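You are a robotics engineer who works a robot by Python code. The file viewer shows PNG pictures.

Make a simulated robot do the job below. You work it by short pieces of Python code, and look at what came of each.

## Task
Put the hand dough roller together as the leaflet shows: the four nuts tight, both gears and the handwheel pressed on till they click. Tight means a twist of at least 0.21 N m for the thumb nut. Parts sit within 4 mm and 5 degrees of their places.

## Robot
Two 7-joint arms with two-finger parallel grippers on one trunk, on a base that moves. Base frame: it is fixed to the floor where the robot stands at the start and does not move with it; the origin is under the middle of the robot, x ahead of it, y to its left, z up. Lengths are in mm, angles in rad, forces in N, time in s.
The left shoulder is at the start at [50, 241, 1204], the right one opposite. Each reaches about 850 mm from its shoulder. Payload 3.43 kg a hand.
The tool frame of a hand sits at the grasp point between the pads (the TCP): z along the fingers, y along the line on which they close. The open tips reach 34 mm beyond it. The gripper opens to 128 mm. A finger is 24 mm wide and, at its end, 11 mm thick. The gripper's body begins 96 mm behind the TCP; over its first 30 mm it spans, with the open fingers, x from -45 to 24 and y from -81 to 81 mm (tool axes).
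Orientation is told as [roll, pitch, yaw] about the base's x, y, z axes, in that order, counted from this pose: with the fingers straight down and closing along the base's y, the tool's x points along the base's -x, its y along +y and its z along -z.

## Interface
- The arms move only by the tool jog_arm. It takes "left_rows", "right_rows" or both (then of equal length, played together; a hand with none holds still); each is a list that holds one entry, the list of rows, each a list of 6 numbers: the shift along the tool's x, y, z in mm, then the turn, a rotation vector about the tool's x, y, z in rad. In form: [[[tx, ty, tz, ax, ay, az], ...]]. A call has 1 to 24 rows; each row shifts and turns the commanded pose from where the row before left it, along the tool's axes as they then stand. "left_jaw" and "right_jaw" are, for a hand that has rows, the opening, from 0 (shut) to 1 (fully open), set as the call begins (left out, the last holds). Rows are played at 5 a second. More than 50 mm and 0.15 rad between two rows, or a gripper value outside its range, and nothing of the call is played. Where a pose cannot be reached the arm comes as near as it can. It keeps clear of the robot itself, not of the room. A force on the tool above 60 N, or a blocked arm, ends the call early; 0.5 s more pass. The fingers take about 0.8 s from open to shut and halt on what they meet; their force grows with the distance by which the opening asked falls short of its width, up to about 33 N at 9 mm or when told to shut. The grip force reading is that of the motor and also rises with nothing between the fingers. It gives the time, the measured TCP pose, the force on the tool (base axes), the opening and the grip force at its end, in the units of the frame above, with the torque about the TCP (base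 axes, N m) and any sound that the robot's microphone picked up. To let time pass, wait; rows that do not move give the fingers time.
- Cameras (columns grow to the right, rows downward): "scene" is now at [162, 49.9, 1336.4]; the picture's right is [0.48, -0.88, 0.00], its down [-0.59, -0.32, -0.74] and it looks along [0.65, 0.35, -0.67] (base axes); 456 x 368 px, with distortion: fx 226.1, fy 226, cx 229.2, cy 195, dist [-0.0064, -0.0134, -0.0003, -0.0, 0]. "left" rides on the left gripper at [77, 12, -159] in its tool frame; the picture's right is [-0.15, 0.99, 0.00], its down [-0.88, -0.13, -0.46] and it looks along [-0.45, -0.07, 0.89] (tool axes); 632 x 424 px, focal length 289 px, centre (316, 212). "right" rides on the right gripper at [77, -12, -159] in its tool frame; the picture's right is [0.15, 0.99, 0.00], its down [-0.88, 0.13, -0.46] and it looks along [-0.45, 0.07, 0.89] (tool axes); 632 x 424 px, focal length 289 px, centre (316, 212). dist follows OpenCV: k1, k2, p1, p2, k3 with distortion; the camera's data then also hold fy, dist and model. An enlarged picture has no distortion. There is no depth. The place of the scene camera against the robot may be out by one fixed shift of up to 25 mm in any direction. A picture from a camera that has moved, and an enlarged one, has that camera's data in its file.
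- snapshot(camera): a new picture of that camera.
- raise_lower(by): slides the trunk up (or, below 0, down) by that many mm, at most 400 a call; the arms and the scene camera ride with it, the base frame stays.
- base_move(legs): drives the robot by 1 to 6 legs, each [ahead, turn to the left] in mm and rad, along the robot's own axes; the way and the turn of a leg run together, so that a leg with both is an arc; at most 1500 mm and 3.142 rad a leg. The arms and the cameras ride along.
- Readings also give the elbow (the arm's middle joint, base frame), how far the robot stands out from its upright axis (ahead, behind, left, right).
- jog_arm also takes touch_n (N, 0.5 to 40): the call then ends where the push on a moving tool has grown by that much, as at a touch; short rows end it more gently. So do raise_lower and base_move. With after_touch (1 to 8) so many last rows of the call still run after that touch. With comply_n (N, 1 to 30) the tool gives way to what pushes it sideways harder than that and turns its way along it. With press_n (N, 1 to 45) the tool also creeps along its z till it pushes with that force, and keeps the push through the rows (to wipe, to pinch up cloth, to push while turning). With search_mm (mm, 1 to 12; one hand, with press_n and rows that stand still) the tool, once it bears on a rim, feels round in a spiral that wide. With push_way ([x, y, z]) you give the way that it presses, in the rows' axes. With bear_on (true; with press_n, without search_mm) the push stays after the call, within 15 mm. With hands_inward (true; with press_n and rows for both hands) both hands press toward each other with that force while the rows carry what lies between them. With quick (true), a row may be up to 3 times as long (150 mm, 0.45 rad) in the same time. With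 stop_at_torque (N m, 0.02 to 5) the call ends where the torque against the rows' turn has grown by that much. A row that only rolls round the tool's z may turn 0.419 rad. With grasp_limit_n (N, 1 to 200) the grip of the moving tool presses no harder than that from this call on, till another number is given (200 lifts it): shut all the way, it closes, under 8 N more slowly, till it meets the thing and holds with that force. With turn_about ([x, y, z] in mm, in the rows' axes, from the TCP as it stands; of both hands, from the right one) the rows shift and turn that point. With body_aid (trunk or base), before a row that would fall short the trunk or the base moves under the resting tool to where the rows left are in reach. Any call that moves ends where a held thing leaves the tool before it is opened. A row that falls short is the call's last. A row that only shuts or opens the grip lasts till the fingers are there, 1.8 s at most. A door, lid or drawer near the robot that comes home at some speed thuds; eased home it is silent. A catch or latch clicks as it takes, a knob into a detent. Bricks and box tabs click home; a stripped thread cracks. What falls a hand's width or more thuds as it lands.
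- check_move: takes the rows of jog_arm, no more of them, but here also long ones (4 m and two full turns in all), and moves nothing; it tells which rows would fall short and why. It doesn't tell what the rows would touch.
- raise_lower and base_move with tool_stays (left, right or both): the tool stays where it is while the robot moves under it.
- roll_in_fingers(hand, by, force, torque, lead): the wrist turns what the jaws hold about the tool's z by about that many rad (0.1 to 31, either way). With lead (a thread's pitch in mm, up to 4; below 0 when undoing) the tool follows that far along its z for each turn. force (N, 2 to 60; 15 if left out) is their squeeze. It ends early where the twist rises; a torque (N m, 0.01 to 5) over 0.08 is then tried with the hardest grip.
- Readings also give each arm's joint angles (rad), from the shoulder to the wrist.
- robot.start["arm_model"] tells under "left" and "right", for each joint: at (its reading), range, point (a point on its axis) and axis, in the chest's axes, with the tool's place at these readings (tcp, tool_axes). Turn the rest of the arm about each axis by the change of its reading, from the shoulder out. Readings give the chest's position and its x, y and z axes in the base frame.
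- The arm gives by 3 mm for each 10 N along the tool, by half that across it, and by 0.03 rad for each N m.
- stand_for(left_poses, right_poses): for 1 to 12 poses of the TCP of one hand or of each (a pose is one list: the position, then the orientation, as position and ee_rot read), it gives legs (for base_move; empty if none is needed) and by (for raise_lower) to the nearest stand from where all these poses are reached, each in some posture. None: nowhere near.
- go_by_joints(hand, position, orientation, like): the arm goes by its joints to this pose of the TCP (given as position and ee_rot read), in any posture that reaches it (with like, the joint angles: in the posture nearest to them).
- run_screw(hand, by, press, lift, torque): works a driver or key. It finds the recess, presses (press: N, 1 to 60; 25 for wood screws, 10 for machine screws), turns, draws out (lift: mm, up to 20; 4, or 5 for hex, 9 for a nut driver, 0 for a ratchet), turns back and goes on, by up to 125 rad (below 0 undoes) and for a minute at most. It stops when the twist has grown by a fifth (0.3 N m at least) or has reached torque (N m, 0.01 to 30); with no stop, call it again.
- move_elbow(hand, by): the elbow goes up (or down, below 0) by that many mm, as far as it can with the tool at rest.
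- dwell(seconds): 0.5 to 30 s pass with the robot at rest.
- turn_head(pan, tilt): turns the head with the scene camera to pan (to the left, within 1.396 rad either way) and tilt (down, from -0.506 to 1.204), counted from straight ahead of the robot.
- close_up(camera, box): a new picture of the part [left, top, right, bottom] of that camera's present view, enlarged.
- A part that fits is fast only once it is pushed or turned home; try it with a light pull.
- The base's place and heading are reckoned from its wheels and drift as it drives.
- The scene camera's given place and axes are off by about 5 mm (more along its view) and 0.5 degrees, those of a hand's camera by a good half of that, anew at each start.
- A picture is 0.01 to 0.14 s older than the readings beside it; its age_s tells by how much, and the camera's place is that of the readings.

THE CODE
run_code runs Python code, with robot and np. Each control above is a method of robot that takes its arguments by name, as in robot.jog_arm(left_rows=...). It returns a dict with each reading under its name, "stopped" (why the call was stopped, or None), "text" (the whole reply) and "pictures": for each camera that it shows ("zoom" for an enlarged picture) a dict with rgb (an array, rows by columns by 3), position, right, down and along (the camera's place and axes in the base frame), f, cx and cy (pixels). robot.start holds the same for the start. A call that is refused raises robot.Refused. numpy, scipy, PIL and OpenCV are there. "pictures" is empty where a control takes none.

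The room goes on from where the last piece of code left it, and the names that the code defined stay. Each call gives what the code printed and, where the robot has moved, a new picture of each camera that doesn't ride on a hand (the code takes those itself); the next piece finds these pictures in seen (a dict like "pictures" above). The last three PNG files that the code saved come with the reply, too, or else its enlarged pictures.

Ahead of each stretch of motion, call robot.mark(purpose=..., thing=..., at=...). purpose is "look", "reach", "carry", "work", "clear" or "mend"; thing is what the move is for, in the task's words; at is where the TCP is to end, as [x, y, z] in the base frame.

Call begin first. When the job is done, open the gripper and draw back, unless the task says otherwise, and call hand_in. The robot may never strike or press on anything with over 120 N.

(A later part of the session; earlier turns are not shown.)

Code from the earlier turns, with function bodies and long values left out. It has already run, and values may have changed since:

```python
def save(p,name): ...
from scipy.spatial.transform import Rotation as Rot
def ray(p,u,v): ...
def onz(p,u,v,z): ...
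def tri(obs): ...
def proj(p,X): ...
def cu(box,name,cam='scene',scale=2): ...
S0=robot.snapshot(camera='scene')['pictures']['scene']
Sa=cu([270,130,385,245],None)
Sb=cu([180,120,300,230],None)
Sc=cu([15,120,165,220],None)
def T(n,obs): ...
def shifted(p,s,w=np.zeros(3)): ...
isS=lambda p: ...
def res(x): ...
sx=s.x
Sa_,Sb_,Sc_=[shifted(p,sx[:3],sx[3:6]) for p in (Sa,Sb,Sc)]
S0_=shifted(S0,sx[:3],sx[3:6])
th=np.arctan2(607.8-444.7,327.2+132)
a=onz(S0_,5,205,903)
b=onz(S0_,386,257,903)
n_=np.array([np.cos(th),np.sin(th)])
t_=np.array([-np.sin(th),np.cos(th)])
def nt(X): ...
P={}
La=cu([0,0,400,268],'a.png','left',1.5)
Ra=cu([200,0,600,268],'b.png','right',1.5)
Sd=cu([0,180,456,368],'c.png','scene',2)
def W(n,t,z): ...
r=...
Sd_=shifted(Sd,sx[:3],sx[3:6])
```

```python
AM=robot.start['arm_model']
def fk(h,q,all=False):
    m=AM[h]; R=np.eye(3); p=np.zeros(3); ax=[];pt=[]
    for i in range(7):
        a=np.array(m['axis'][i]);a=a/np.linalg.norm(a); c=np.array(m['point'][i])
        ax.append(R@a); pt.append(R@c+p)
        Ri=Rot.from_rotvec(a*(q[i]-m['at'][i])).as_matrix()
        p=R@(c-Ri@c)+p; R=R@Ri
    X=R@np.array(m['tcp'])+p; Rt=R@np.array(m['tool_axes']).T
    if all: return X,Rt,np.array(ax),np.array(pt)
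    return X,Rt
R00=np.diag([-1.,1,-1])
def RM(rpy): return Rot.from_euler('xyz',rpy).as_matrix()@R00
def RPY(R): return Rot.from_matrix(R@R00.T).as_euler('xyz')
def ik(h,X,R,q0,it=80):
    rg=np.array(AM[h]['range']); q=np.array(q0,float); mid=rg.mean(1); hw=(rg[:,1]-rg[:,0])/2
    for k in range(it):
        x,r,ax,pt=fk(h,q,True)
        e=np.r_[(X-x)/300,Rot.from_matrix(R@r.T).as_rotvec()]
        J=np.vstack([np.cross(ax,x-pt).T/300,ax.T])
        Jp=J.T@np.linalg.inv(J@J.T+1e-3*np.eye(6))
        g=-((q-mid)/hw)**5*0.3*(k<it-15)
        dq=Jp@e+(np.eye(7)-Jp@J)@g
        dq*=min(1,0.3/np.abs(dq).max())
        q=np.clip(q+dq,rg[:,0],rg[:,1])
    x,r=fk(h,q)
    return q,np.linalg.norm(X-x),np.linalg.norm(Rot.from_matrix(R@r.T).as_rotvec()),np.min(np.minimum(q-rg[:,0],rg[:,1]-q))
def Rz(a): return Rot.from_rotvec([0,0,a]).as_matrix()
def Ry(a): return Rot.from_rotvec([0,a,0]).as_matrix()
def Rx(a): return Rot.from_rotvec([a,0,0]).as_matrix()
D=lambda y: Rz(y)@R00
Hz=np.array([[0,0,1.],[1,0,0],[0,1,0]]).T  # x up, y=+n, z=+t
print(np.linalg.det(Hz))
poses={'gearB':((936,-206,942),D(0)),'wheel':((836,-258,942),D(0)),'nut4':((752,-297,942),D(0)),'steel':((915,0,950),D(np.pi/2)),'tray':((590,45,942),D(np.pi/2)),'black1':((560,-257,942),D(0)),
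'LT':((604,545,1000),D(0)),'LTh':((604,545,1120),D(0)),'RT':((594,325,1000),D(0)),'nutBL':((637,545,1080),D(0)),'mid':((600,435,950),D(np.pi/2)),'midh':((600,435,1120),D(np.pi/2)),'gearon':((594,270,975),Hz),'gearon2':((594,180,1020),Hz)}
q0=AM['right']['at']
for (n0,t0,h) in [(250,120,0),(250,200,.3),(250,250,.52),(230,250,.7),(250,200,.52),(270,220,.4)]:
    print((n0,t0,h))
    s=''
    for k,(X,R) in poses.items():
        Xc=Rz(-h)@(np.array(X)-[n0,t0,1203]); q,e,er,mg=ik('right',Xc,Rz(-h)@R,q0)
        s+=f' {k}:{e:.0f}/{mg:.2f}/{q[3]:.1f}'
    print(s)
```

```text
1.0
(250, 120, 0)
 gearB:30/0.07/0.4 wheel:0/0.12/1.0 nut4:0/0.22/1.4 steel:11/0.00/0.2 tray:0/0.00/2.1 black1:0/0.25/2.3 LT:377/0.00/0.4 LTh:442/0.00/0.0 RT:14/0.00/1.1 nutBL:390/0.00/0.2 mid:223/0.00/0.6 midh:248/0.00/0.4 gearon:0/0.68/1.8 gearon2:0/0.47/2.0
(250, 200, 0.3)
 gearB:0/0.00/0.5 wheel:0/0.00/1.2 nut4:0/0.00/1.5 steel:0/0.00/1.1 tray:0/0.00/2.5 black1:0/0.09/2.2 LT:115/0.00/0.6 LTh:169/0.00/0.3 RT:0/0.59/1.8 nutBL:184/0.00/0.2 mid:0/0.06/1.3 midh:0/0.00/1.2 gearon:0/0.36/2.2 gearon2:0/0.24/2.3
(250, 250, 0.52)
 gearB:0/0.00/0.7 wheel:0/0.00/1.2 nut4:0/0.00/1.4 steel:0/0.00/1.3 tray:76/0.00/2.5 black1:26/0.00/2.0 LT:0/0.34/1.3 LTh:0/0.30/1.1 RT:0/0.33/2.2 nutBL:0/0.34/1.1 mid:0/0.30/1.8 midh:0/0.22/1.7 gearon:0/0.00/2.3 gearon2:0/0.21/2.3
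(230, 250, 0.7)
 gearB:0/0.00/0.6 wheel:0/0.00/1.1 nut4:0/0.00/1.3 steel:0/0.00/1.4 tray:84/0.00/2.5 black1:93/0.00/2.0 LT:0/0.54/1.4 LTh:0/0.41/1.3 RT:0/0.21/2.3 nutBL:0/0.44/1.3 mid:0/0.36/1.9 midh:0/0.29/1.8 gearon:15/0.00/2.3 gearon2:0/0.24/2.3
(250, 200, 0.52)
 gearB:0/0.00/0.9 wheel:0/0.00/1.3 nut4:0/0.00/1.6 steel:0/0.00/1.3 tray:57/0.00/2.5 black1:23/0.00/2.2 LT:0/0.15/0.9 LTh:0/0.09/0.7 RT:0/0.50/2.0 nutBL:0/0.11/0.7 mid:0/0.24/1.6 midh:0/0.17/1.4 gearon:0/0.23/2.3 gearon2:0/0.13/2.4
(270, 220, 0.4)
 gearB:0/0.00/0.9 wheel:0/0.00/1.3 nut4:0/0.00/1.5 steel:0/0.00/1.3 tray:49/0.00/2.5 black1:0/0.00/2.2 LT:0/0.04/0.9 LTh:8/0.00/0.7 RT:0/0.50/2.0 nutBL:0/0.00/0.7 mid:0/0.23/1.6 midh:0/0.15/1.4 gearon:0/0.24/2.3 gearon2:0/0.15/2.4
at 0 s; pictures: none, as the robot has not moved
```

```python
def skew(a): return np.array([[0,-a[2],a[1]],[a[2],0,-a[0]],[-a[1],a[0],0]])
def rotv(a,t):
    K=skew(a); t=np.asarray(t,float)[...,None,None]
    return np.eye(3)+np.sin(t)*K+(1-np.cos(t))*(K@K)
class Arm:
    def __init__(s,h):
        m=AM[h]; s.h=h; s.rg=np.array(m['range']); s.at=np.array(m['at'])
        x,r,ax,pt=fk(h,np.zeros(7),True); s.ax=ax; s.pt=pt; s.x0=x; s.r0=r
        s.S=pt[1]; s.Wr=pt[5]; s.L=np.linalg.norm(x-pt[5])
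        s.q4=np.linspace(s.rg[3,0],s.rg[3,1],200)
        w=(rotv(ax[3],s.q4)@(s.Wr-pt[3]))+pt[3]-s.S; s.d=np.linalg.norm(w,axis=1)
    def dec(s,R,a1,a2,a3):
        # R=R(a1,q1)R(a2,q2)R(a3,q3), a3=+-a1, a2 perp
        sg=np.sign(a1@a3); B=np.array([np.cross(a2,a1),a2,a1]).T
        e=Rot.from_matrix(B.T@R@B).as_euler('ZYZ')
        wrap=lambda x:(x+np.pi)%(2*np.pi)-np.pi
        e2=np.stack([wrap(e[:,0]+np.pi),-e[:,1],wrap(e[:,2]+np.pi)],1)
        return [x*np.array([1,1,sg]) for x in (e,e2)]
    def sols(s,X,R,N=72):
        w=X-R[:,2]*s.L-s.S; d=np.linalg.norm(w)
        i=np.argmax(s.d)
        if d>s.d[i] or d<s.d[-1]: return np.zeros((0,7)),np.zeros(0)
        q4=np.interp(-d,-s.d[i:],s.q4[i:]); R4=rotv(s.ax[3],q4)
        w0=R4@(s.Wr-s.pt[3])+s.pt[3]-s.S
        Ra=Rot.align_vectors([w/d],[w0/np.linalg.norm(w0)])[0].as_matrix()
        Rs=rotv(w/d,np.linspace(0,2*np.pi,N,endpoint=False))@Ra
        Rw=np.transpose(Rs@R4,(0,2,1))@R@s.r0.T
        out=[]
        for a in s.dec(Rs,*s.ax[:3]):
            for b in s.dec(Rw,*s.ax[4:]):
                out.append(np.c_[a,np.full(N,q4),b])
        Q=np.vstack(out); mg=np.minimum(Q-s.rg[:,0],s.rg[:,1]-Q).min(1)
        return Q,mg
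import warnings; warnings.filterwarnings('ignore')
AR=Arm('right'); AL=Arm('left')
print(AR.ax.round(2),AR.pt,AR.L,AR.d.max(),AR.d[-1])
x,r=fk('right',AR.at); Q,mg=AR.sols(x,r,360); i=np.argmin(np.abs(Q-AR.at).sum(1)); print(Q[i].round(2).tolist(),AR.at.round(2).tolist())
def marg(A,X,R,n0,t0,h,zc):
    Q,mg=A.sols(Rz(-h)@(np.array(X)-[n0,t0,zc]),Rz(-h)@R)
    return mg.max() if len(mg) else -1
best=[]
for zc in (1229,1203,1130):
  for n0 in (170,200,230,260):
    for t0 in range(100,341,30):
        for h in np.arange(0.2,1.11,0.1):
            m=[marg(AR,X,R,n0,t0,h,zc) for k,(X,R) in poses.items()]
            best.append((min(m[1:]),zc,n0,t0,h,m))
best.sort(key=lambda b:-b[0])
print(list(poses))
for b in best[:25]: print(round(b[0],2),b[1:4],round(b[4],2),np.round(b[5],2).tolist())
```

```text
[[ 0. -1.  0.]
 [-1.  0.  0.]
 [ 0.  0. -1.]
 [-0. -1. -0.]
 [-0.  0. -1.]
 [-0. -1. -0.]
 [-0.  0. -1.]] [[  50.  -176.7    0. ]
 [  50.  -241.1    0. ]
 [  50.  -241.1  -93. ]
 [  69.9 -241.1 -310. ]
 [  49.9 -241.1 -406. ]
 [  49.9 -241.1 -610. ]
 [  49.8 -241.2 -665. ]] 236.0001366388274 611.3026051167675 226.72497904841532
[0.51, 1.28, -1.45, 1.41, -1.12, 1.95, -1.68] [2.05, 0.11, -1.28, 1.41, -1.12, 1.95, -1.69]
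['gearB', 'wheel', 'nut4', 'steel', 'tray', 'black1', 'LT', 'LTh', 'RT', 'nutBL', 'mid', 'midh', 'gearon', 'gearon2']
0.2 (1229, 170, 250) 0.4 [-1.0, 0.2, 0.7, 0.29, 0.21, 0.66, 0.59, 0.45, 0.66, 0.45, 0.67, 0.58, 0.59, 0.53]
0.2 (1203, 170, 250) 0.4 [-1.0, 0.28, 0.68, 0.33, 0.2, 0.64, 0.58, 0.4, 0.65, 0.36, 0.67, 0.56, 0.52, 0.47]
0.18 (1229, 200, 250) 0.3 [-1.0, 0.54, 0.74, 0.51, 0.18, 0.59, 0.55, 0.41, 0.67, 0.31, 0.68, 0.59, 0.56, 0.49]
0.17 (1203, 200, 280) 0.3 [-1.0, 0.24, 0.69, 0.49, 0.17, 0.68, 0.61, 0.48, 0.58, 0.49, 0.69, 0.58, 0.49, 0.47]
0.15 (1229, 230, 280) 0.2 [-1.0, 0.5, 0.71, 0.6, 0.15, 0.63, 0.57, 0.48, 0.59, 0.48, 0.7, 0.61, 0.54, 0.49]
0.15 (1130, 230, 280) 0.2 [-1.0, 0.5, 0.61, 0.49, 0.15, 0.63, 0.51, 0.22, 0.65, 0.22, 0.67, 0.43, 0.3, 0.3]
0.14 (1229, 170, 250) 0.5 [-1.0, 0.45, 0.7, 0.62, 0.14, 0.65, 0.62, 0.5, 0.55, 0.51, 0.67, 0.59, 0.53, 0.49]
0.14 (1229, 170, 220) 0.5 [-1.0, 0.67, 0.73, 0.64, 0.14, 0.55, 0.6, 0.44, 0.64, 0.4, 0.69, 0.58, 0.53, 0.45]
0.14 (1130, 170, 250) 0.5 [-1.0, 0.46, 0.62, 0.51, 0.14, 0.65, 0.53, 0.28, 0.61, 0.32, 0.65, 0.45, 0.3, 0.3]
0.14 (1130, 200, 280) 0.3 [-1.0, 0.14, 0.6, 0.44, 0.18, 0.69, 0.55, 0.28, 0.64, 0.31, 0.66, 0.44, 0.33, 0.34]
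0.13 (1203, 230, 280) 0.2 [-1.0, 0.52, 0.71, 0.59, 0.13, 0.62, 0.56, 0.45, 0.59, 0.45, 0.7, 0.56, 0.47, 0.43]
0.13 (1203, 170, 250) 0.5 [-1.0, 0.48, 0.69, 0.61, 0.13, 0.64, 0.6, 0.45, 0.56, 0.47, 0.69, 0.55, 0.46, 0.43]
0.13 (1203, 170, 220) 0.5 [-1.0, 0.65, 0.71, 0.6, 0.13, 0.54, 0.56, 0.38, 0.65, 0.29, 0.66, 0.53, 0.46, 0.39]
0.11 (1229, 200, 280) 0.4 [-1.0, 0.46, 0.71, 0.64, 0.11, 0.68, 0.64, 0.55, 0.48, 0.56, 0.71, 0.6, 0.51, 0.48]
0.11 (1130, 200, 280) 0.4 [-1.0, 0.47, 0.6, 0.51, 0.11, 0.68, 0.56, 0.37, 0.54, 0.4, 0.65, 0.45, 0.27, 0.29]
0.1 (1229, 200, 250) 0.4 [-1.0, 0.67, 0.72, 0.65, 0.1, 0.58, 0.62, 0.51, 0.57, 0.52, 0.67, 0.6, 0.5, 0.44]
0.1 (1130, 200, 250) 0.4 [-1.0, 0.57, 0.64, 0.52, 0.1, 0.58, 0.54, 0.24, 0.63, 0.27, 0.67, 0.43, 0.26, 0.25]
0.09 (1203, 200, 280) 0.4 [-1.0, 0.49, 0.68, 0.62, 0.09, 0.67, 0.63, 0.52, 0.48, 0.54, 0.68, 0.59, 0.44, 0.42]
0.09 (1203, 200, 250) 0.4 [-1.0, 0.66, 0.7, 0.62, 0.09, 0.57, 0.61, 0.46, 0.57, 0.48, 0.69, 0.57, 0.43, 0.38]
0.09 (1229, 230, 310) 0.3 [-1.0, 0.42, 0.69, 0.67, 0.09, 0.72, 0.67, 0.59, 0.41, 0.59, 0.69, 0.66, 0.49, 0.48]
0.09 (1130, 230, 310) 0.3 [-1.0, 0.43, 0.61, 0.53, 0.09, 0.71, 0.62, 0.44, 0.47, 0.48, 0.68, 0.45, 0.25, 0.3]
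0.08 (1229, 170, 250) 0.6 [-1.0, 0.55, 0.71, 0.68, 0.08, 0.67, 0.62, 0.53, 0.45, 0.55, 0.7, 0.58, 0.49, 0.46]
0.08 (1130, 170, 250) 0.6 [-1.0, 0.54, 0.6, 0.53, 0.08, 0.67, 0.54, 0.36, 0.52, 0.39, 0.65, 0.46, 0.25, 0.27]
0.08 (1229, 170, 190) 0.6 [-1.0, 0.71, 0.73, 0.69, 0.08, 0.47, 0.57, 0.41, 0.64, 0.35, 0.68, 0.55, 0.48, 0.39]
0.08 (1229, 260, 340) 0.2 [-1.0, 0.29, 0.7, 0.65, 0.08, 0.78, 0.71, 0.65, 0.33, 0.65, 0.69, 0.66, 0.49, 0.49]
at 0 s; pictures: none, as the robot has not moved
```

```python
def dec(s,R,a1,a2,a3):
    wrap=lambda x:(x+np.pi)%(2*np.pi)-np.pi
    if abs(a1@a3)>0.9:
        sg=np.sign(a1@a3); B=np.array([np.cross(a2,a1),a2,a1]).T
        e=Rot.from_matrix(B.T@R@B).as_euler('ZYZ')
        e2=np.stack([wrap(e[:,0]+np.pi),-e[:,1],wrap(e[:,2]+np.pi)],1)
    else:
        c=np.cross(a1,a2); sg=np.sign(c@a3); B=np.array([a1,a2,c]).T
        e=Rot.from_matrix(B.T@R@B).as_euler('XYZ')
        e2=np.stack([wrap(e[:,0]+np.pi),wrap(np.pi-e[:,1]),wrap(e[:,2]+np.pi)],1)
    return [x*np.array([1,1,sg]) for x in (e,e2)]
Arm.dec=dec
for A in (AR,AL):
    x,r=fk(A.h,A.at); Q,mg=A.sols(x,r,360); i=np.argmin(np.abs(Q-A.at).sum(1)); print(Q[i].round(2).tolist(),A.at.round(2).tolist())
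best=[]
for zc in (1229,1203,1130):
  for n0 in (170,200,230,260):
    for t0 in range(100,341,30):
        for h in np.arange(0.1,1.01,0.1):
            m=[marg(AR,X,R,n0,t0,h,zc) for k,(X,R) in poses.items()]
            best.append((min(m[1:]),zc,n0,t0,h,m))
best.sort(key=lambda b:-b[0])
print(list(poses))
for b in best[:30]: print(round(b[0],2),b[1:4],round(b[4],2),np.round(b[5],2).tolist())
```

```text
[2.05, 0.11, -1.28, 1.41, -1.12, 1.95, -1.68] [2.05, 0.11, -1.28, 1.41, -1.12, 1.95, -1.69]
[-0.33, 2.28, 0.76, 1.85, 2.29, -1.65, 0.69] [-0.33, 2.28, 0.76, 1.84, 2.29, -1.65, 0.69]
['gearB', 'wheel', 'nut4', 'steel', 'tray', 'black1', 'LT', 'LTh', 'RT', 'nutBL', 'mid', 'midh', 'gearon', 'gearon2']
0.14 (1229, 170, 250) 0.5 [-1.0, 0.45, 0.78, 0.61, 0.14, 0.65, 0.34, 0.29, 0.55, 0.29, 0.66, 0.59, 0.53, 0.49]
0.14 (1130, 170, 250) 0.5 [-1.0, 0.46, 0.71, 0.52, 0.14, 0.65, 0.31, 0.15, 0.58, 0.16, 0.64, 0.45, 0.3, 0.3]
0.13 (1203, 170, 250) 0.5 [-1.0, 0.48, 0.75, 0.6, 0.13, 0.64, 0.33, 0.27, 0.56, 0.27, 0.67, 0.54, 0.46, 0.43]
0.11 (1229, 200, 280) 0.4 [-1.0, 0.46, 0.79, 0.61, 0.11, 0.68, 0.3, 0.27, 0.48, 0.27, 0.64, 0.59, 0.51, 0.48]
0.11 (1130, 200, 280) 0.4 [-1.0, 0.47, 0.68, 0.53, 0.11, 0.68, 0.28, 0.17, 0.54, 0.19, 0.63, 0.45, 0.27, 0.29]
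0.1 (1229, 200, 250) 0.4 [-1.0, 0.64, 0.79, 0.6, 0.1, 0.58, 0.17, 0.13, 0.57, 0.12, 0.56, 0.53, 0.5, 0.44]
0.09 (1203, 200, 280) 0.4 [-1.0, 0.49, 0.74, 0.59, 0.09, 0.67, 0.3, 0.25, 0.48, 0.26, 0.64, 0.59, 0.44, 0.42]
0.09 (1229, 170, 220) 0.5 [-1.0, 0.64, 0.79, 0.63, 0.14, 0.55, 0.19, 0.13, 0.64, 0.09, 0.61, 0.54, 0.53, 0.45]
0.09 (1203, 200, 250) 0.4 [-1.0, 0.63, 0.74, 0.57, 0.09, 0.57, 0.17, 0.11, 0.57, 0.1, 0.56, 0.5, 0.43, 0.38]
0.09 (1229, 230, 310) 0.3 [-1.0, 0.42, 0.66, 0.61, 0.09, 0.72, 0.26, 0.24, 0.41, 0.25, 0.6, 0.58, 0.49, 0.48]
0.09 (1130, 230, 310) 0.3 [-1.0, 0.43, 0.66, 0.51, 0.09, 0.72, 0.25, 0.17, 0.47, 0.19, 0.59, 0.45, 0.25, 0.3]
0.08 (1229, 170, 250) 0.6 [-1.0, 0.55, 0.74, 0.65, 0.08, 0.67, 0.5, 0.44, 0.45, 0.46, 0.67, 0.58, 0.49, 0.46]
0.08 (1130, 170, 250) 0.6 [-1.0, 0.55, 0.71, 0.56, 0.08, 0.67, 0.46, 0.31, 0.52, 0.35, 0.63, 0.46, 0.25, 0.27]
0.08 (1229, 170, 190) 0.6 [-1.0, 0.73, 0.73, 0.63, 0.08, 0.47, 0.24, 0.16, 0.63, 0.13, 0.65, 0.55, 0.48, 0.39]
0.08 (1229, 260, 340) 0.2 [-1.0, 0.29, 0.66, 0.62, 0.08, 0.76, 0.22, 0.21, 0.33, 0.22, 0.56, 0.56, 0.49, 0.49]
0.08 (1229, 170, 220) 0.6 [-1.0, 0.66, 0.72, 0.64, 0.08, 0.57, 0.38, 0.33, 0.54, 0.34, 0.68, 0.55, 0.48, 0.42]
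0.07 (1130, 260, 340) 0.2 [-1.0, 0.3, 0.61, 0.49, 0.07, 0.78, 0.22, 0.17, 0.4, 0.18, 0.57, 0.47, 0.24, 0.31]
0.07 (1130, 170, 220) 0.6 [-1.0, 0.63, 0.73, 0.57, 0.07, 0.56, 0.35, 0.17, 0.58, 0.2, 0.61, 0.44, 0.23, 0.23]
0.07 (1203, 230, 310) 0.3 [-1.0, 0.45, 0.67, 0.59, 0.07, 0.71, 0.26, 0.23, 0.41, 0.24, 0.6, 0.56, 0.42, 0.42]
0.07 (1229, 230, 280) 0.3 [-1.0, 0.63, 0.73, 0.62, 0.07, 0.62, 0.15, 0.12, 0.49, 0.12, 0.52, 0.5, 0.48, 0.43]
0.07 (1203, 200, 280) 0.3 [-1.0, 0.24, 0.66, 0.49, 0.17, 0.68, 0.14, 0.08, 0.58, 0.07, 0.53, 0.49, 0.49, 0.47]
0.07 (1203, 170, 250) 0.6 [-1.0, 0.57, 0.74, 0.62, 0.07, 0.66, 0.49, 0.41, 0.46, 0.44, 0.68, 0.53, 0.42, 0.4]
0.06 (1203, 200, 310) 0.5 [-1.0, 0.21, 0.71, 0.63, 0.06, 0.8, 0.54, 0.48, 0.31, 0.5, 0.64, 0.57, 0.42, 0.45]
0.06 (1203, 260, 340) 0.2 [-1.0, 0.34, 0.66, 0.58, 0.06, 0.77, 0.22, 0.21, 0.34, 0.22, 0.56, 0.55, 0.41, 0.44]
0.06 (1203, 170, 220) 0.6 [-1.0, 0.69, 0.74, 0.64, 0.06, 0.56, 0.38, 0.31, 0.55, 0.32, 0.65, 0.54, 0.4, 0.36]
0.06 (1203, 230, 280) 0.3 [-1.0, 0.62, 0.75, 0.58, 0.06, 0.6, 0.15, 0.1, 0.5, 0.11, 0.52, 0.49, 0.4, 0.38]
0.06 (1229, 170, 250) 0.4 [-1.0, 0.2, 0.66, 0.29, 0.21, 0.66, 0.15, 0.09, 0.66, 0.06, 0.57, 0.52, 0.59, 0.53]
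0.06 (1203, 170, 280) 0.7 [-1.0, 0.2, 0.76, 0.65, 0.06, 0.81, 0.63, 0.52, 0.29, 0.54, 0.62, 0.51, 0.41, 0.45]
0.05 (1229, 260, 310) 0.2 [-1.0, 0.62, 0.68, 0.61, 0.05, 0.67, 0.12, 0.1, 0.41, 0.11, 0.48, 0.47, 0.46, 0.44]
0.05 (1229, 200, 280) 0.5 [-1.0, 0.58, 0.78, 0.64, 0.05, 0.69, 0.45, 0.41, 0.38, 0.43, 0.69, 0.59, 0.46, 0.45]
at 0 s; pictures: none, as the robot has not moved
```

```python
La2=cu([90,0,310,100],'a.png','left',1.5)
Ra2=cu([220,0,440,100],'b.png','right',1.5)
for cam in ('left','right'):
    p=robot.snapshot(camera=cam)['pictures'][cam]
    for u in range(0,633,79): print(cam,u,onz(p,u,0,0),onz(p,u,0,250))
```

```text
left 0 [ -98.4 -865.     0. ] [ -26.3 -650.4  250. ]
left 79 [ -54.4 -565.3    0. ] [   9.6 -405.8  250. ]
left 158 [ -10.3 -265.4    0. ] [  45.6 -161.1  250. ]
left 237 [33.7 34.5  0. ] [ 81.5  83.7 250. ]
left 316 [ 77.8 334.6   0. ] [117.5 328.6 250. ]
left 395 [121.9 634.9   0. ] [153.5 573.6 250. ]
left 474 [166.1 935.2  -0. ] [189.5 818.7 250. ]
left 553 [ 210.2 1235.7    0. ] [ 225.5 1063.9  250. ]
left 632 [ 254.4 1536.3    0. ] [ 261.6 1309.1  250. ]
right 0 [  254.5 -1255.7     0. ] [  261.6 -1029.8   250. ]
right 79 [ 208.8 -948.9    0. ] [ 224.1 -778.1  250. ]
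right 158 [ 163.1 -641.8    0. ] [ 186.6 -526.1  250. ]
right 237 [ 117.4 -334.5    0. ] [ 149.1 -273.9  250. ]
right 316 [ 71.6 -26.9   0. ] [111.5 -21.4 250. ]
right 395 [ 25.8 281.    0. ] [ 73.9 231.2 250. ]
right 474 [-20.1 589.2   0. ] [ 36.3 484.1 250. ]
right 553 [-66.  897.7   0. ] [ -1.4 737.2 250. ]
right 632 [-111.9 1206.4    0. ] [-39.1 990.6 250. ]
at 0 s; pictures: a.png, b.png
```

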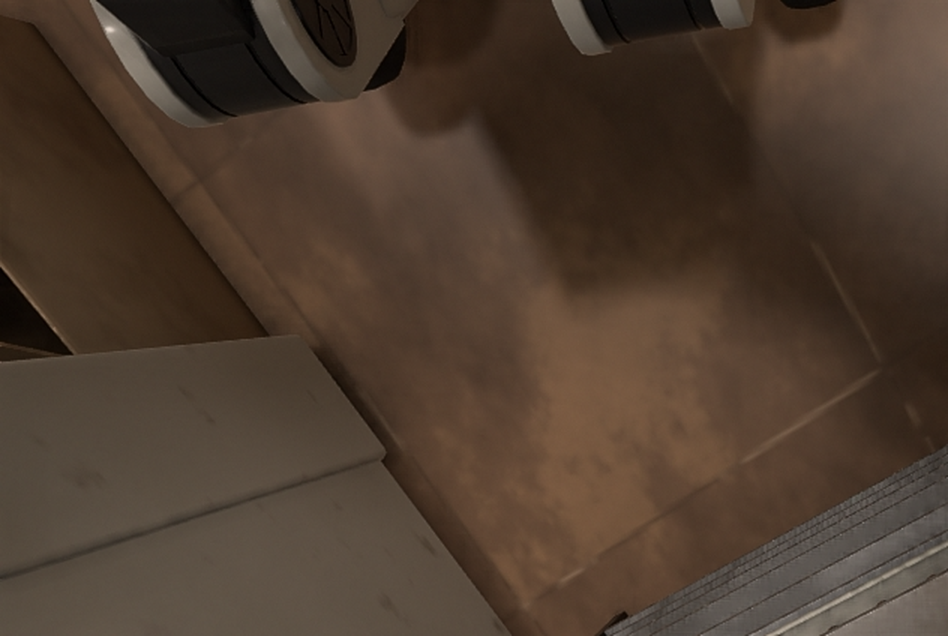

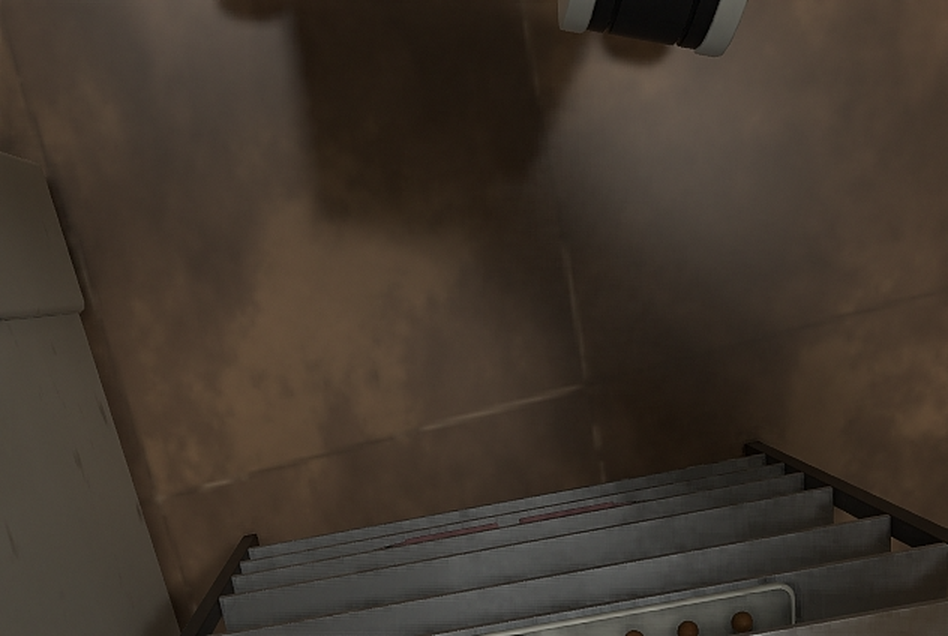

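```python
np.set_printoptions(precision=2,suppress=True,linewidth=170)
tgt=np.array(W(205,278,0)); hd=th+0.43
phi=np.arctan2(tgt[1],tgt[0]); dist=float(np.hypot(*tgt[:2]))
print(tgt,hd,phi,dist)
robot.mark(purpose='reach',thing='stand at the dough roller frame and parts',at=[float(tgt[0]+372*np.cos(hd)),float(tgt[1]+372*np.sin(hd)),1236])
r=robot.base_move(legs=[[0,float(phi)],[dist,0],[0,float(hd-phi)]])
print(r['text'])
r=robot.turn_head(pan=-0.62,tilt=0.85)
print(r['text']); ST=r
```

```text
[100.13 330.58   0.  ] 0.7712846436916398 1.2766862272620016 345.4113489739444
clock: 7.2
left_position: [169.6, 794.1, 1202.0]
left_ee_rot: [0.001, 0.0, 0.761]
left_contact_force: [-1.1, 0.3, 0.9]
left_moment: [0.04, -0.03, 0.01]
left_width: 128.1
left_grip_force: 0.1
left_joint angles: [-0.332, 2.276, 0.761, 1.845, 2.295, -1.655, 0.693]
left_elbow: [-127.3, 758.4, 1397.5]
right_position: [359.2, 595.3, 1234.2]
right_ee_rot: [0.0, 0.0, 0.76]
right_contact_force: [-0.4, 0.4, 0.0]
right_moment: [0.02, 0.03, -0.02]
right_width: 127.9
right_grip_force: 0.2
right_joint angles: [2.049, 0.112, -1.283, 1.41, -1.121, 1.95, -1.684]
right_elbow: [508.8, 364.1, 1351.3]
trunk travel left (down, up): [-375.0, 26.0]
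robot x, y, heading: [99.6, 327.4, 0.757]
stands out: [419.0, 280.0, 543.0, 321.0]
chest position: [99.0, 329.0, 1203.8]
chest axes: [[0.7251, 0.6886, -0.0001], [-0.6886, 0.7251, 0.0002], [0.0002, -0.0001, 1.0]]
head pan, tilt: [0.497, 0.735]
clock: 8.9
left_position: [169.6, 794.2, 1202.0]
left_ee_rot: [0.001, 0.0, 0.761]
left_contact_force: [0.6, -0.9, 0.3]
left_moment: [0.0, -0.01, 0.0]
left_width: 128.1
left_grip_force: 0.0
left_joint angles: [-0.332, 2.276, 0.761, 1.845, 2.295, -1.655, 0.693]
left_elbow: [-127.1, 758.7, 1398.9]
right_position: [359.1, 595.4, 1234.2]
right_ee_rot: [0.0, 0.0, 0.76]
right_contact_force: [-0.4, -0.3, 1.1]
right_moment: [0.02, -0.03, 0.03]
right_width: 127.9
right_grip_force: 0.1
right_joint angles: [2.049, 0.112, -1.283, 1.41, -1.121, 1.95, -1.684]
right_elbow: [510.3, 362.6, 1353.1]
trunk travel left (down, up): [-375.0, 26.0]
robot x, y, heading: [99.6, 327.4, 0.757]
stands out: [419.0, 280.0, 543.0, 321.0]
chest position: [98.8, 329.1, 1203.8]
chest axes: [[0.7253, 0.6884, 0.0], [-0.6884, 0.7253, 0.0], [0.0, 0.0, 1.0]]
head pan, tilt: [-0.62, 0.852]
at 9 s; pictures: scene
```

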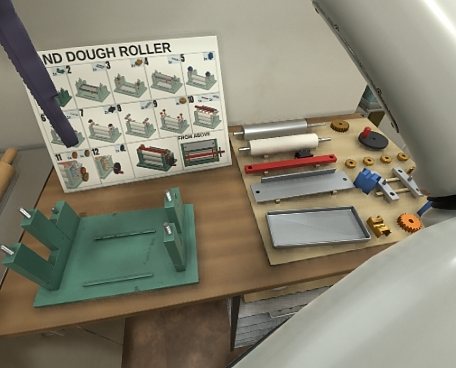

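```python
z1=cu([105,50,225,130],'a.png')
z2=cu([50,135,135,195],'b.png')
z3=cu([170,120,235,175],'c.png')
```

```text
at 9 s; pictures: a.png, b.png, c.png
```

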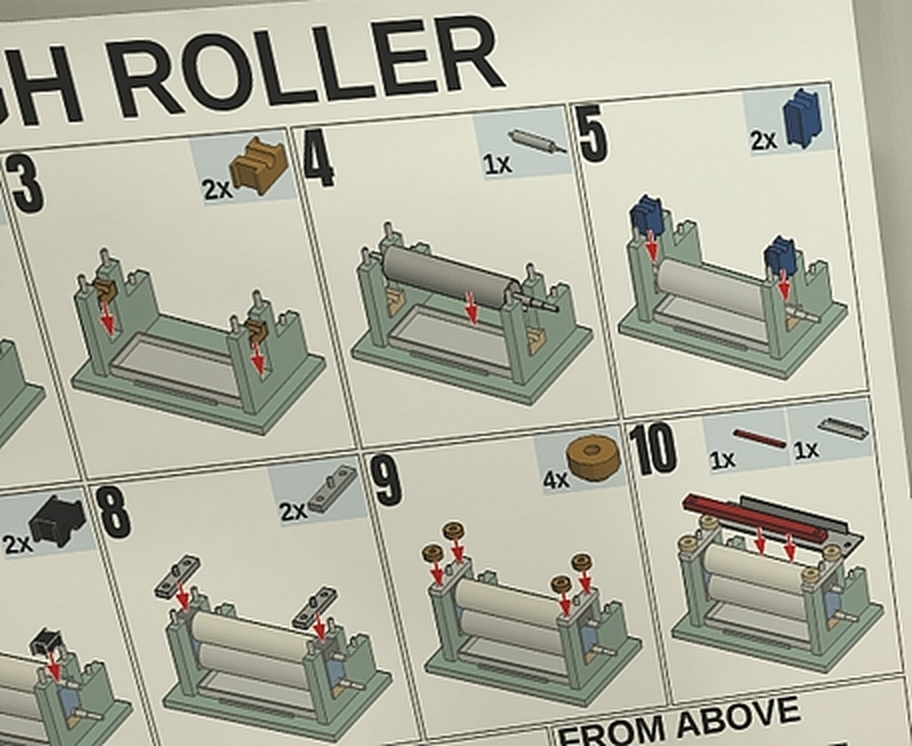

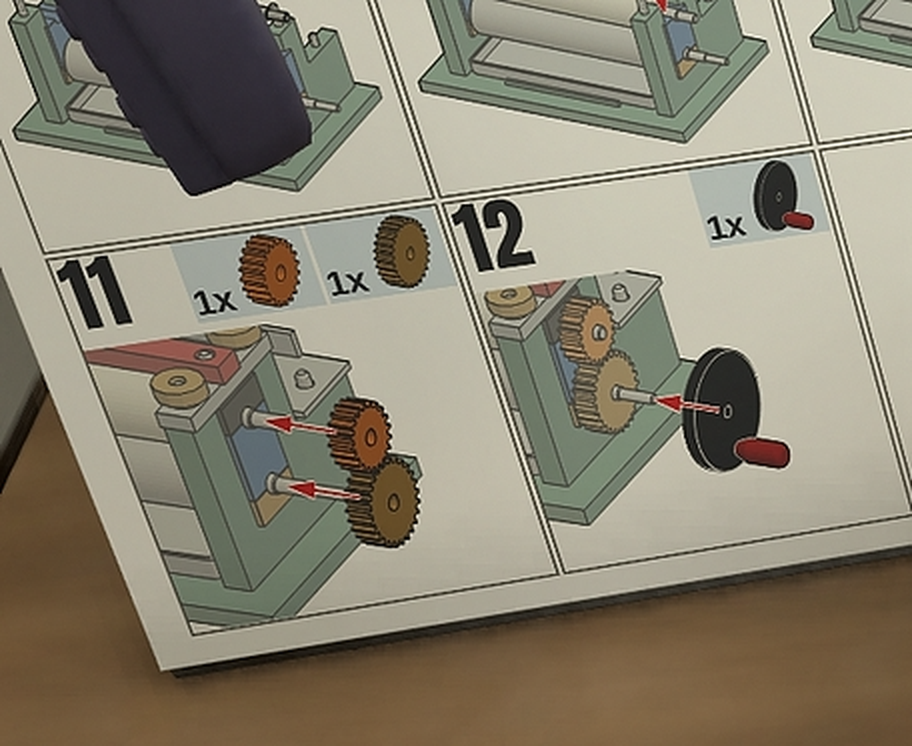

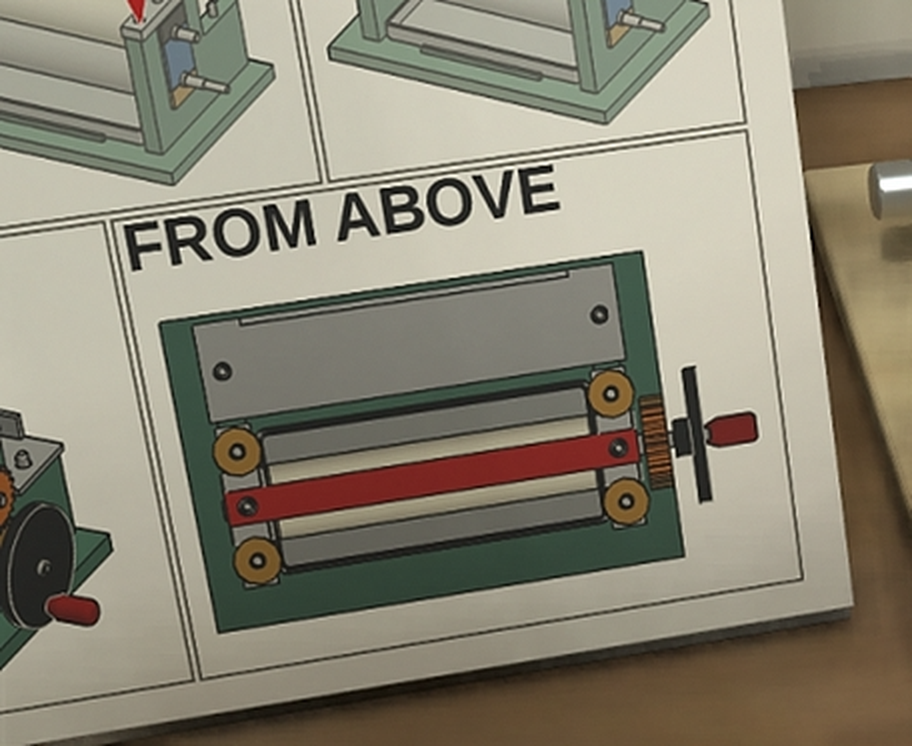

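```python
z1=cu([143,55,220,100],'a.png')
z2=cu([150,92,228,135],'b.png')
z3=cu([40,100,120,155],'c.png')
```

```text
at 9 s; pictures: a.png, b.png, c.png
```

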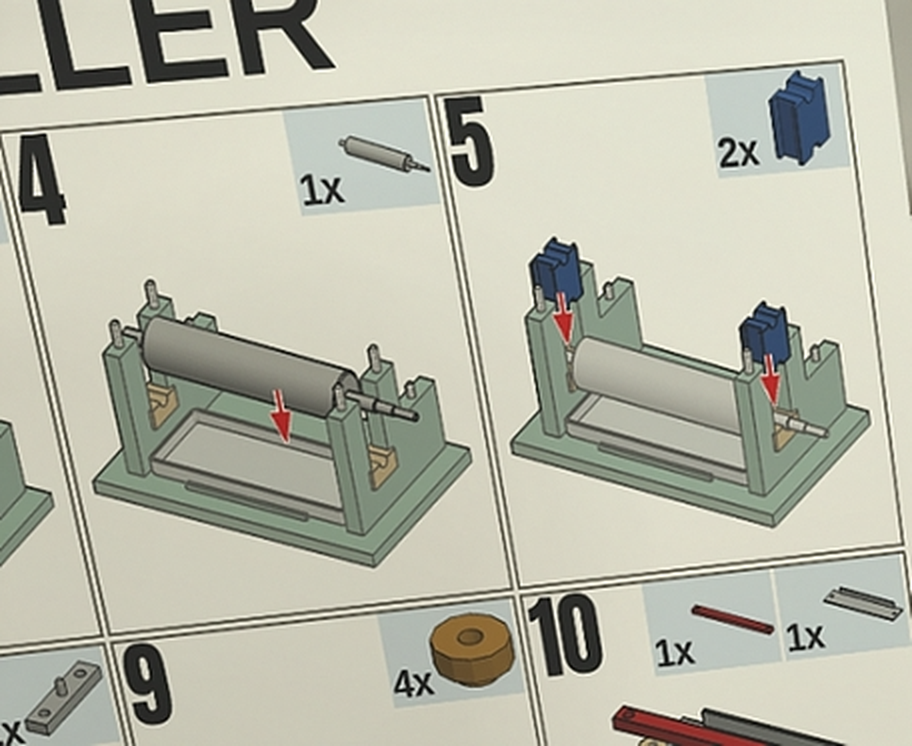

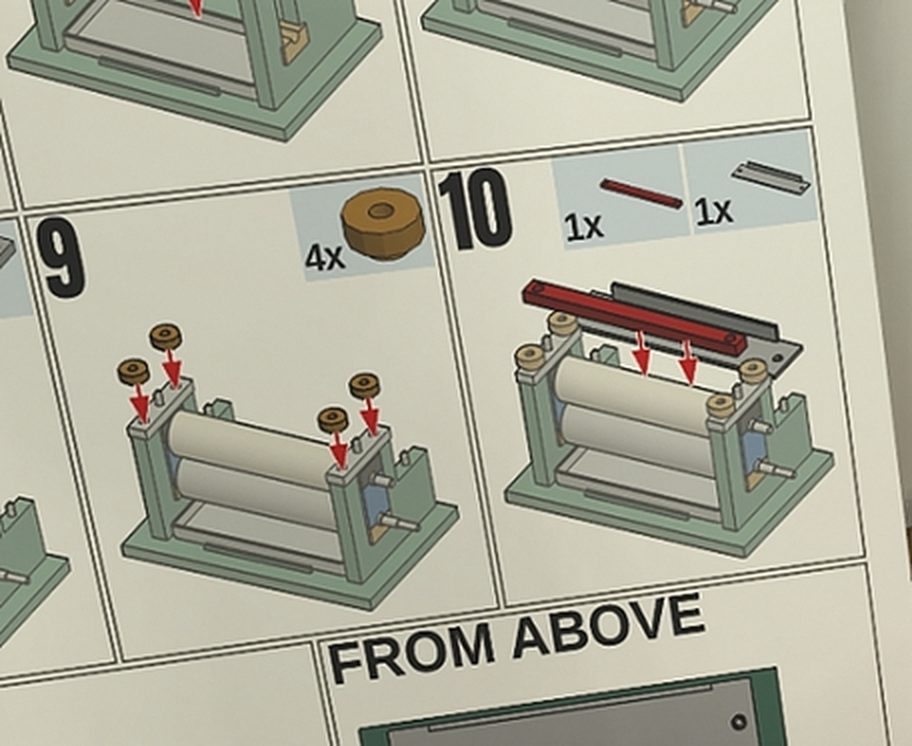

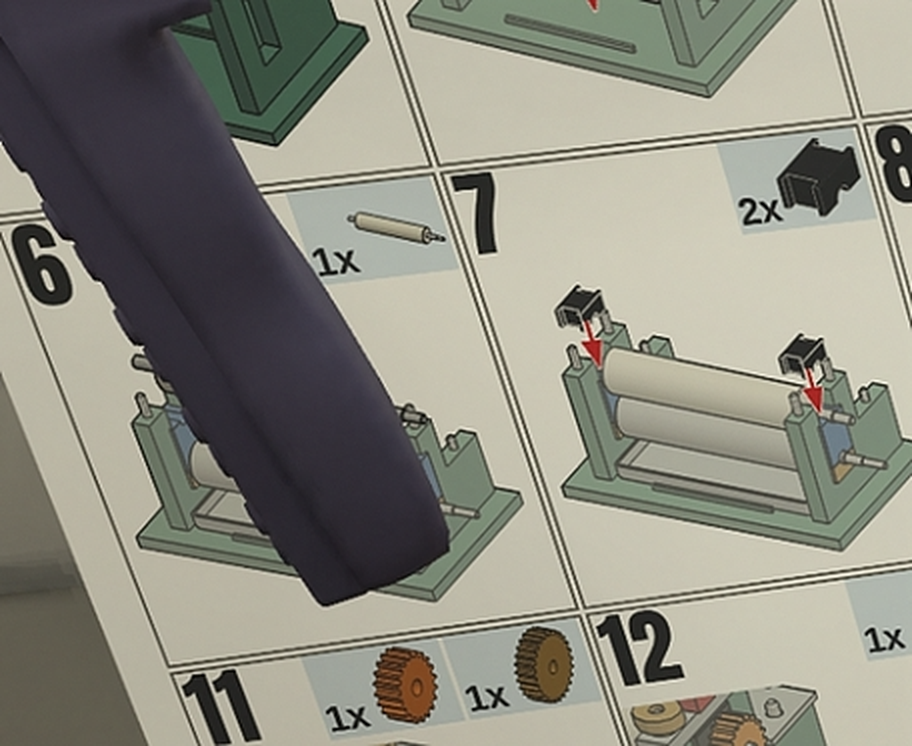

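```python
import time
t0=time.time()
pr=robot.snapshot(camera='right')['pictures']['right']; save(pr,'a.png')
pl=robot.snapshot(camera='left')['pictures']['left']; save(pl,'b.png')
print(time.time()-t0)
S1f=cu([0,175,210,320],'c.png')
print({k:v for k,v in pr.items() if k!='rgb'})
print({k:v for k,v in S1f.items() if k!='rgb'})
r=robot.snapshot(camera='right'); print(r.keys()); print(r['text'])
```

```text
1.9343185424804688
{'position': array([ 310. ,  533.2, 1394.4]), 'right': array([-0.79,  0.62,  0.  ]), 'down': array([0.55, 0.7 , 0.46]), 'along': array([ 0.28,  0.36, -0.89]), 'f': 289.0, 'cx': 316.0, 'cy': 212.0, 'age_s': 0.115}
{'position': array([ 246.2,  390.2, 1324.7]), 'right': array([ 0.14, -0.99,  0.  ]), 'down': array([-0.74, -0.1 , -0.66]), 'along': array([ 0.65,  0.09, -0.75]), 'f': 942.0, 'cx': 992.3, 'cy': 144.5, 'age_s': 0.118}
dict_keys(['stopped', 'text', 'taken', 'pictures'])
taken
at 9 s; pictures: a.png, b.png, c.png
```

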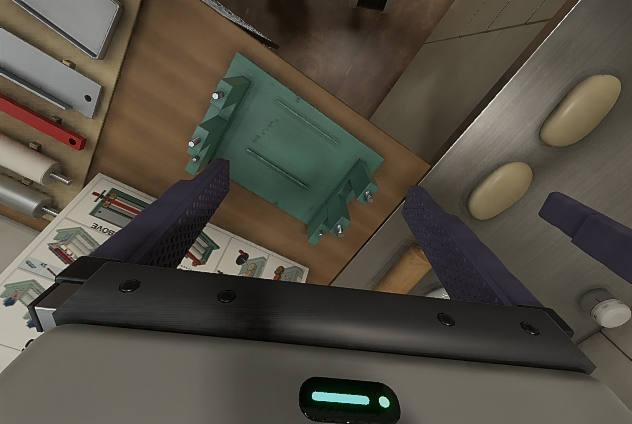

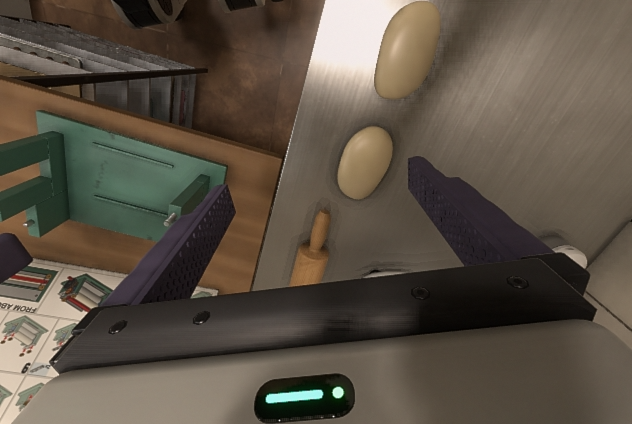

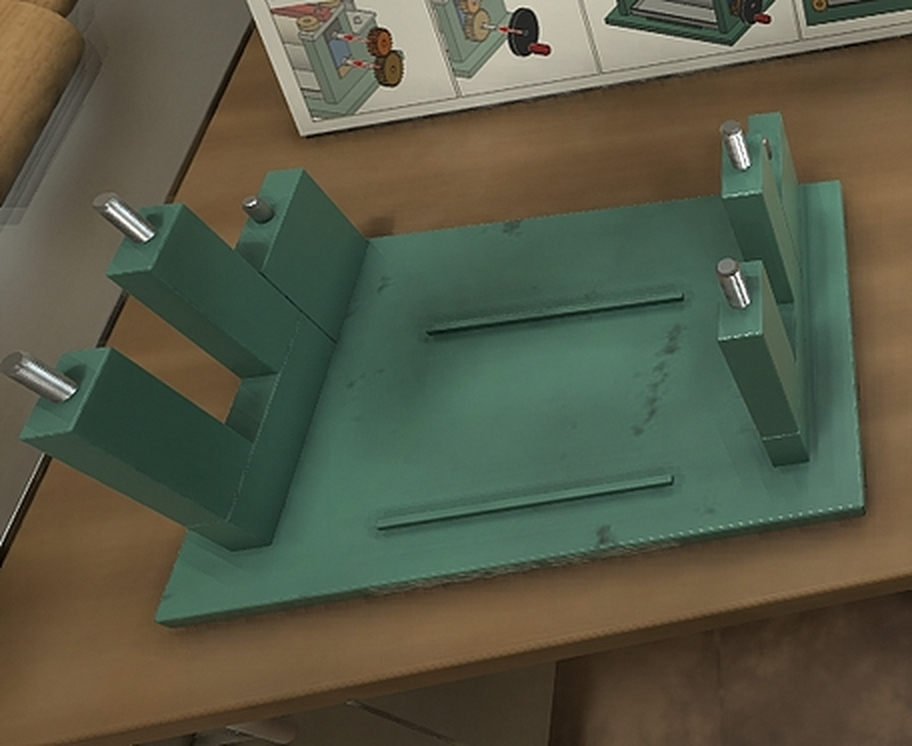

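```python
R1a=cu([175,45,325,185],'a.png','right',1.5)
R1b=cu([270,125,400,255],'b.png','right',1.5)
L1a=cu([0,100,240,250],'c.png','left',1.5)
```

```text
at 9 s; pictures: a.png, b.png, c.png
```

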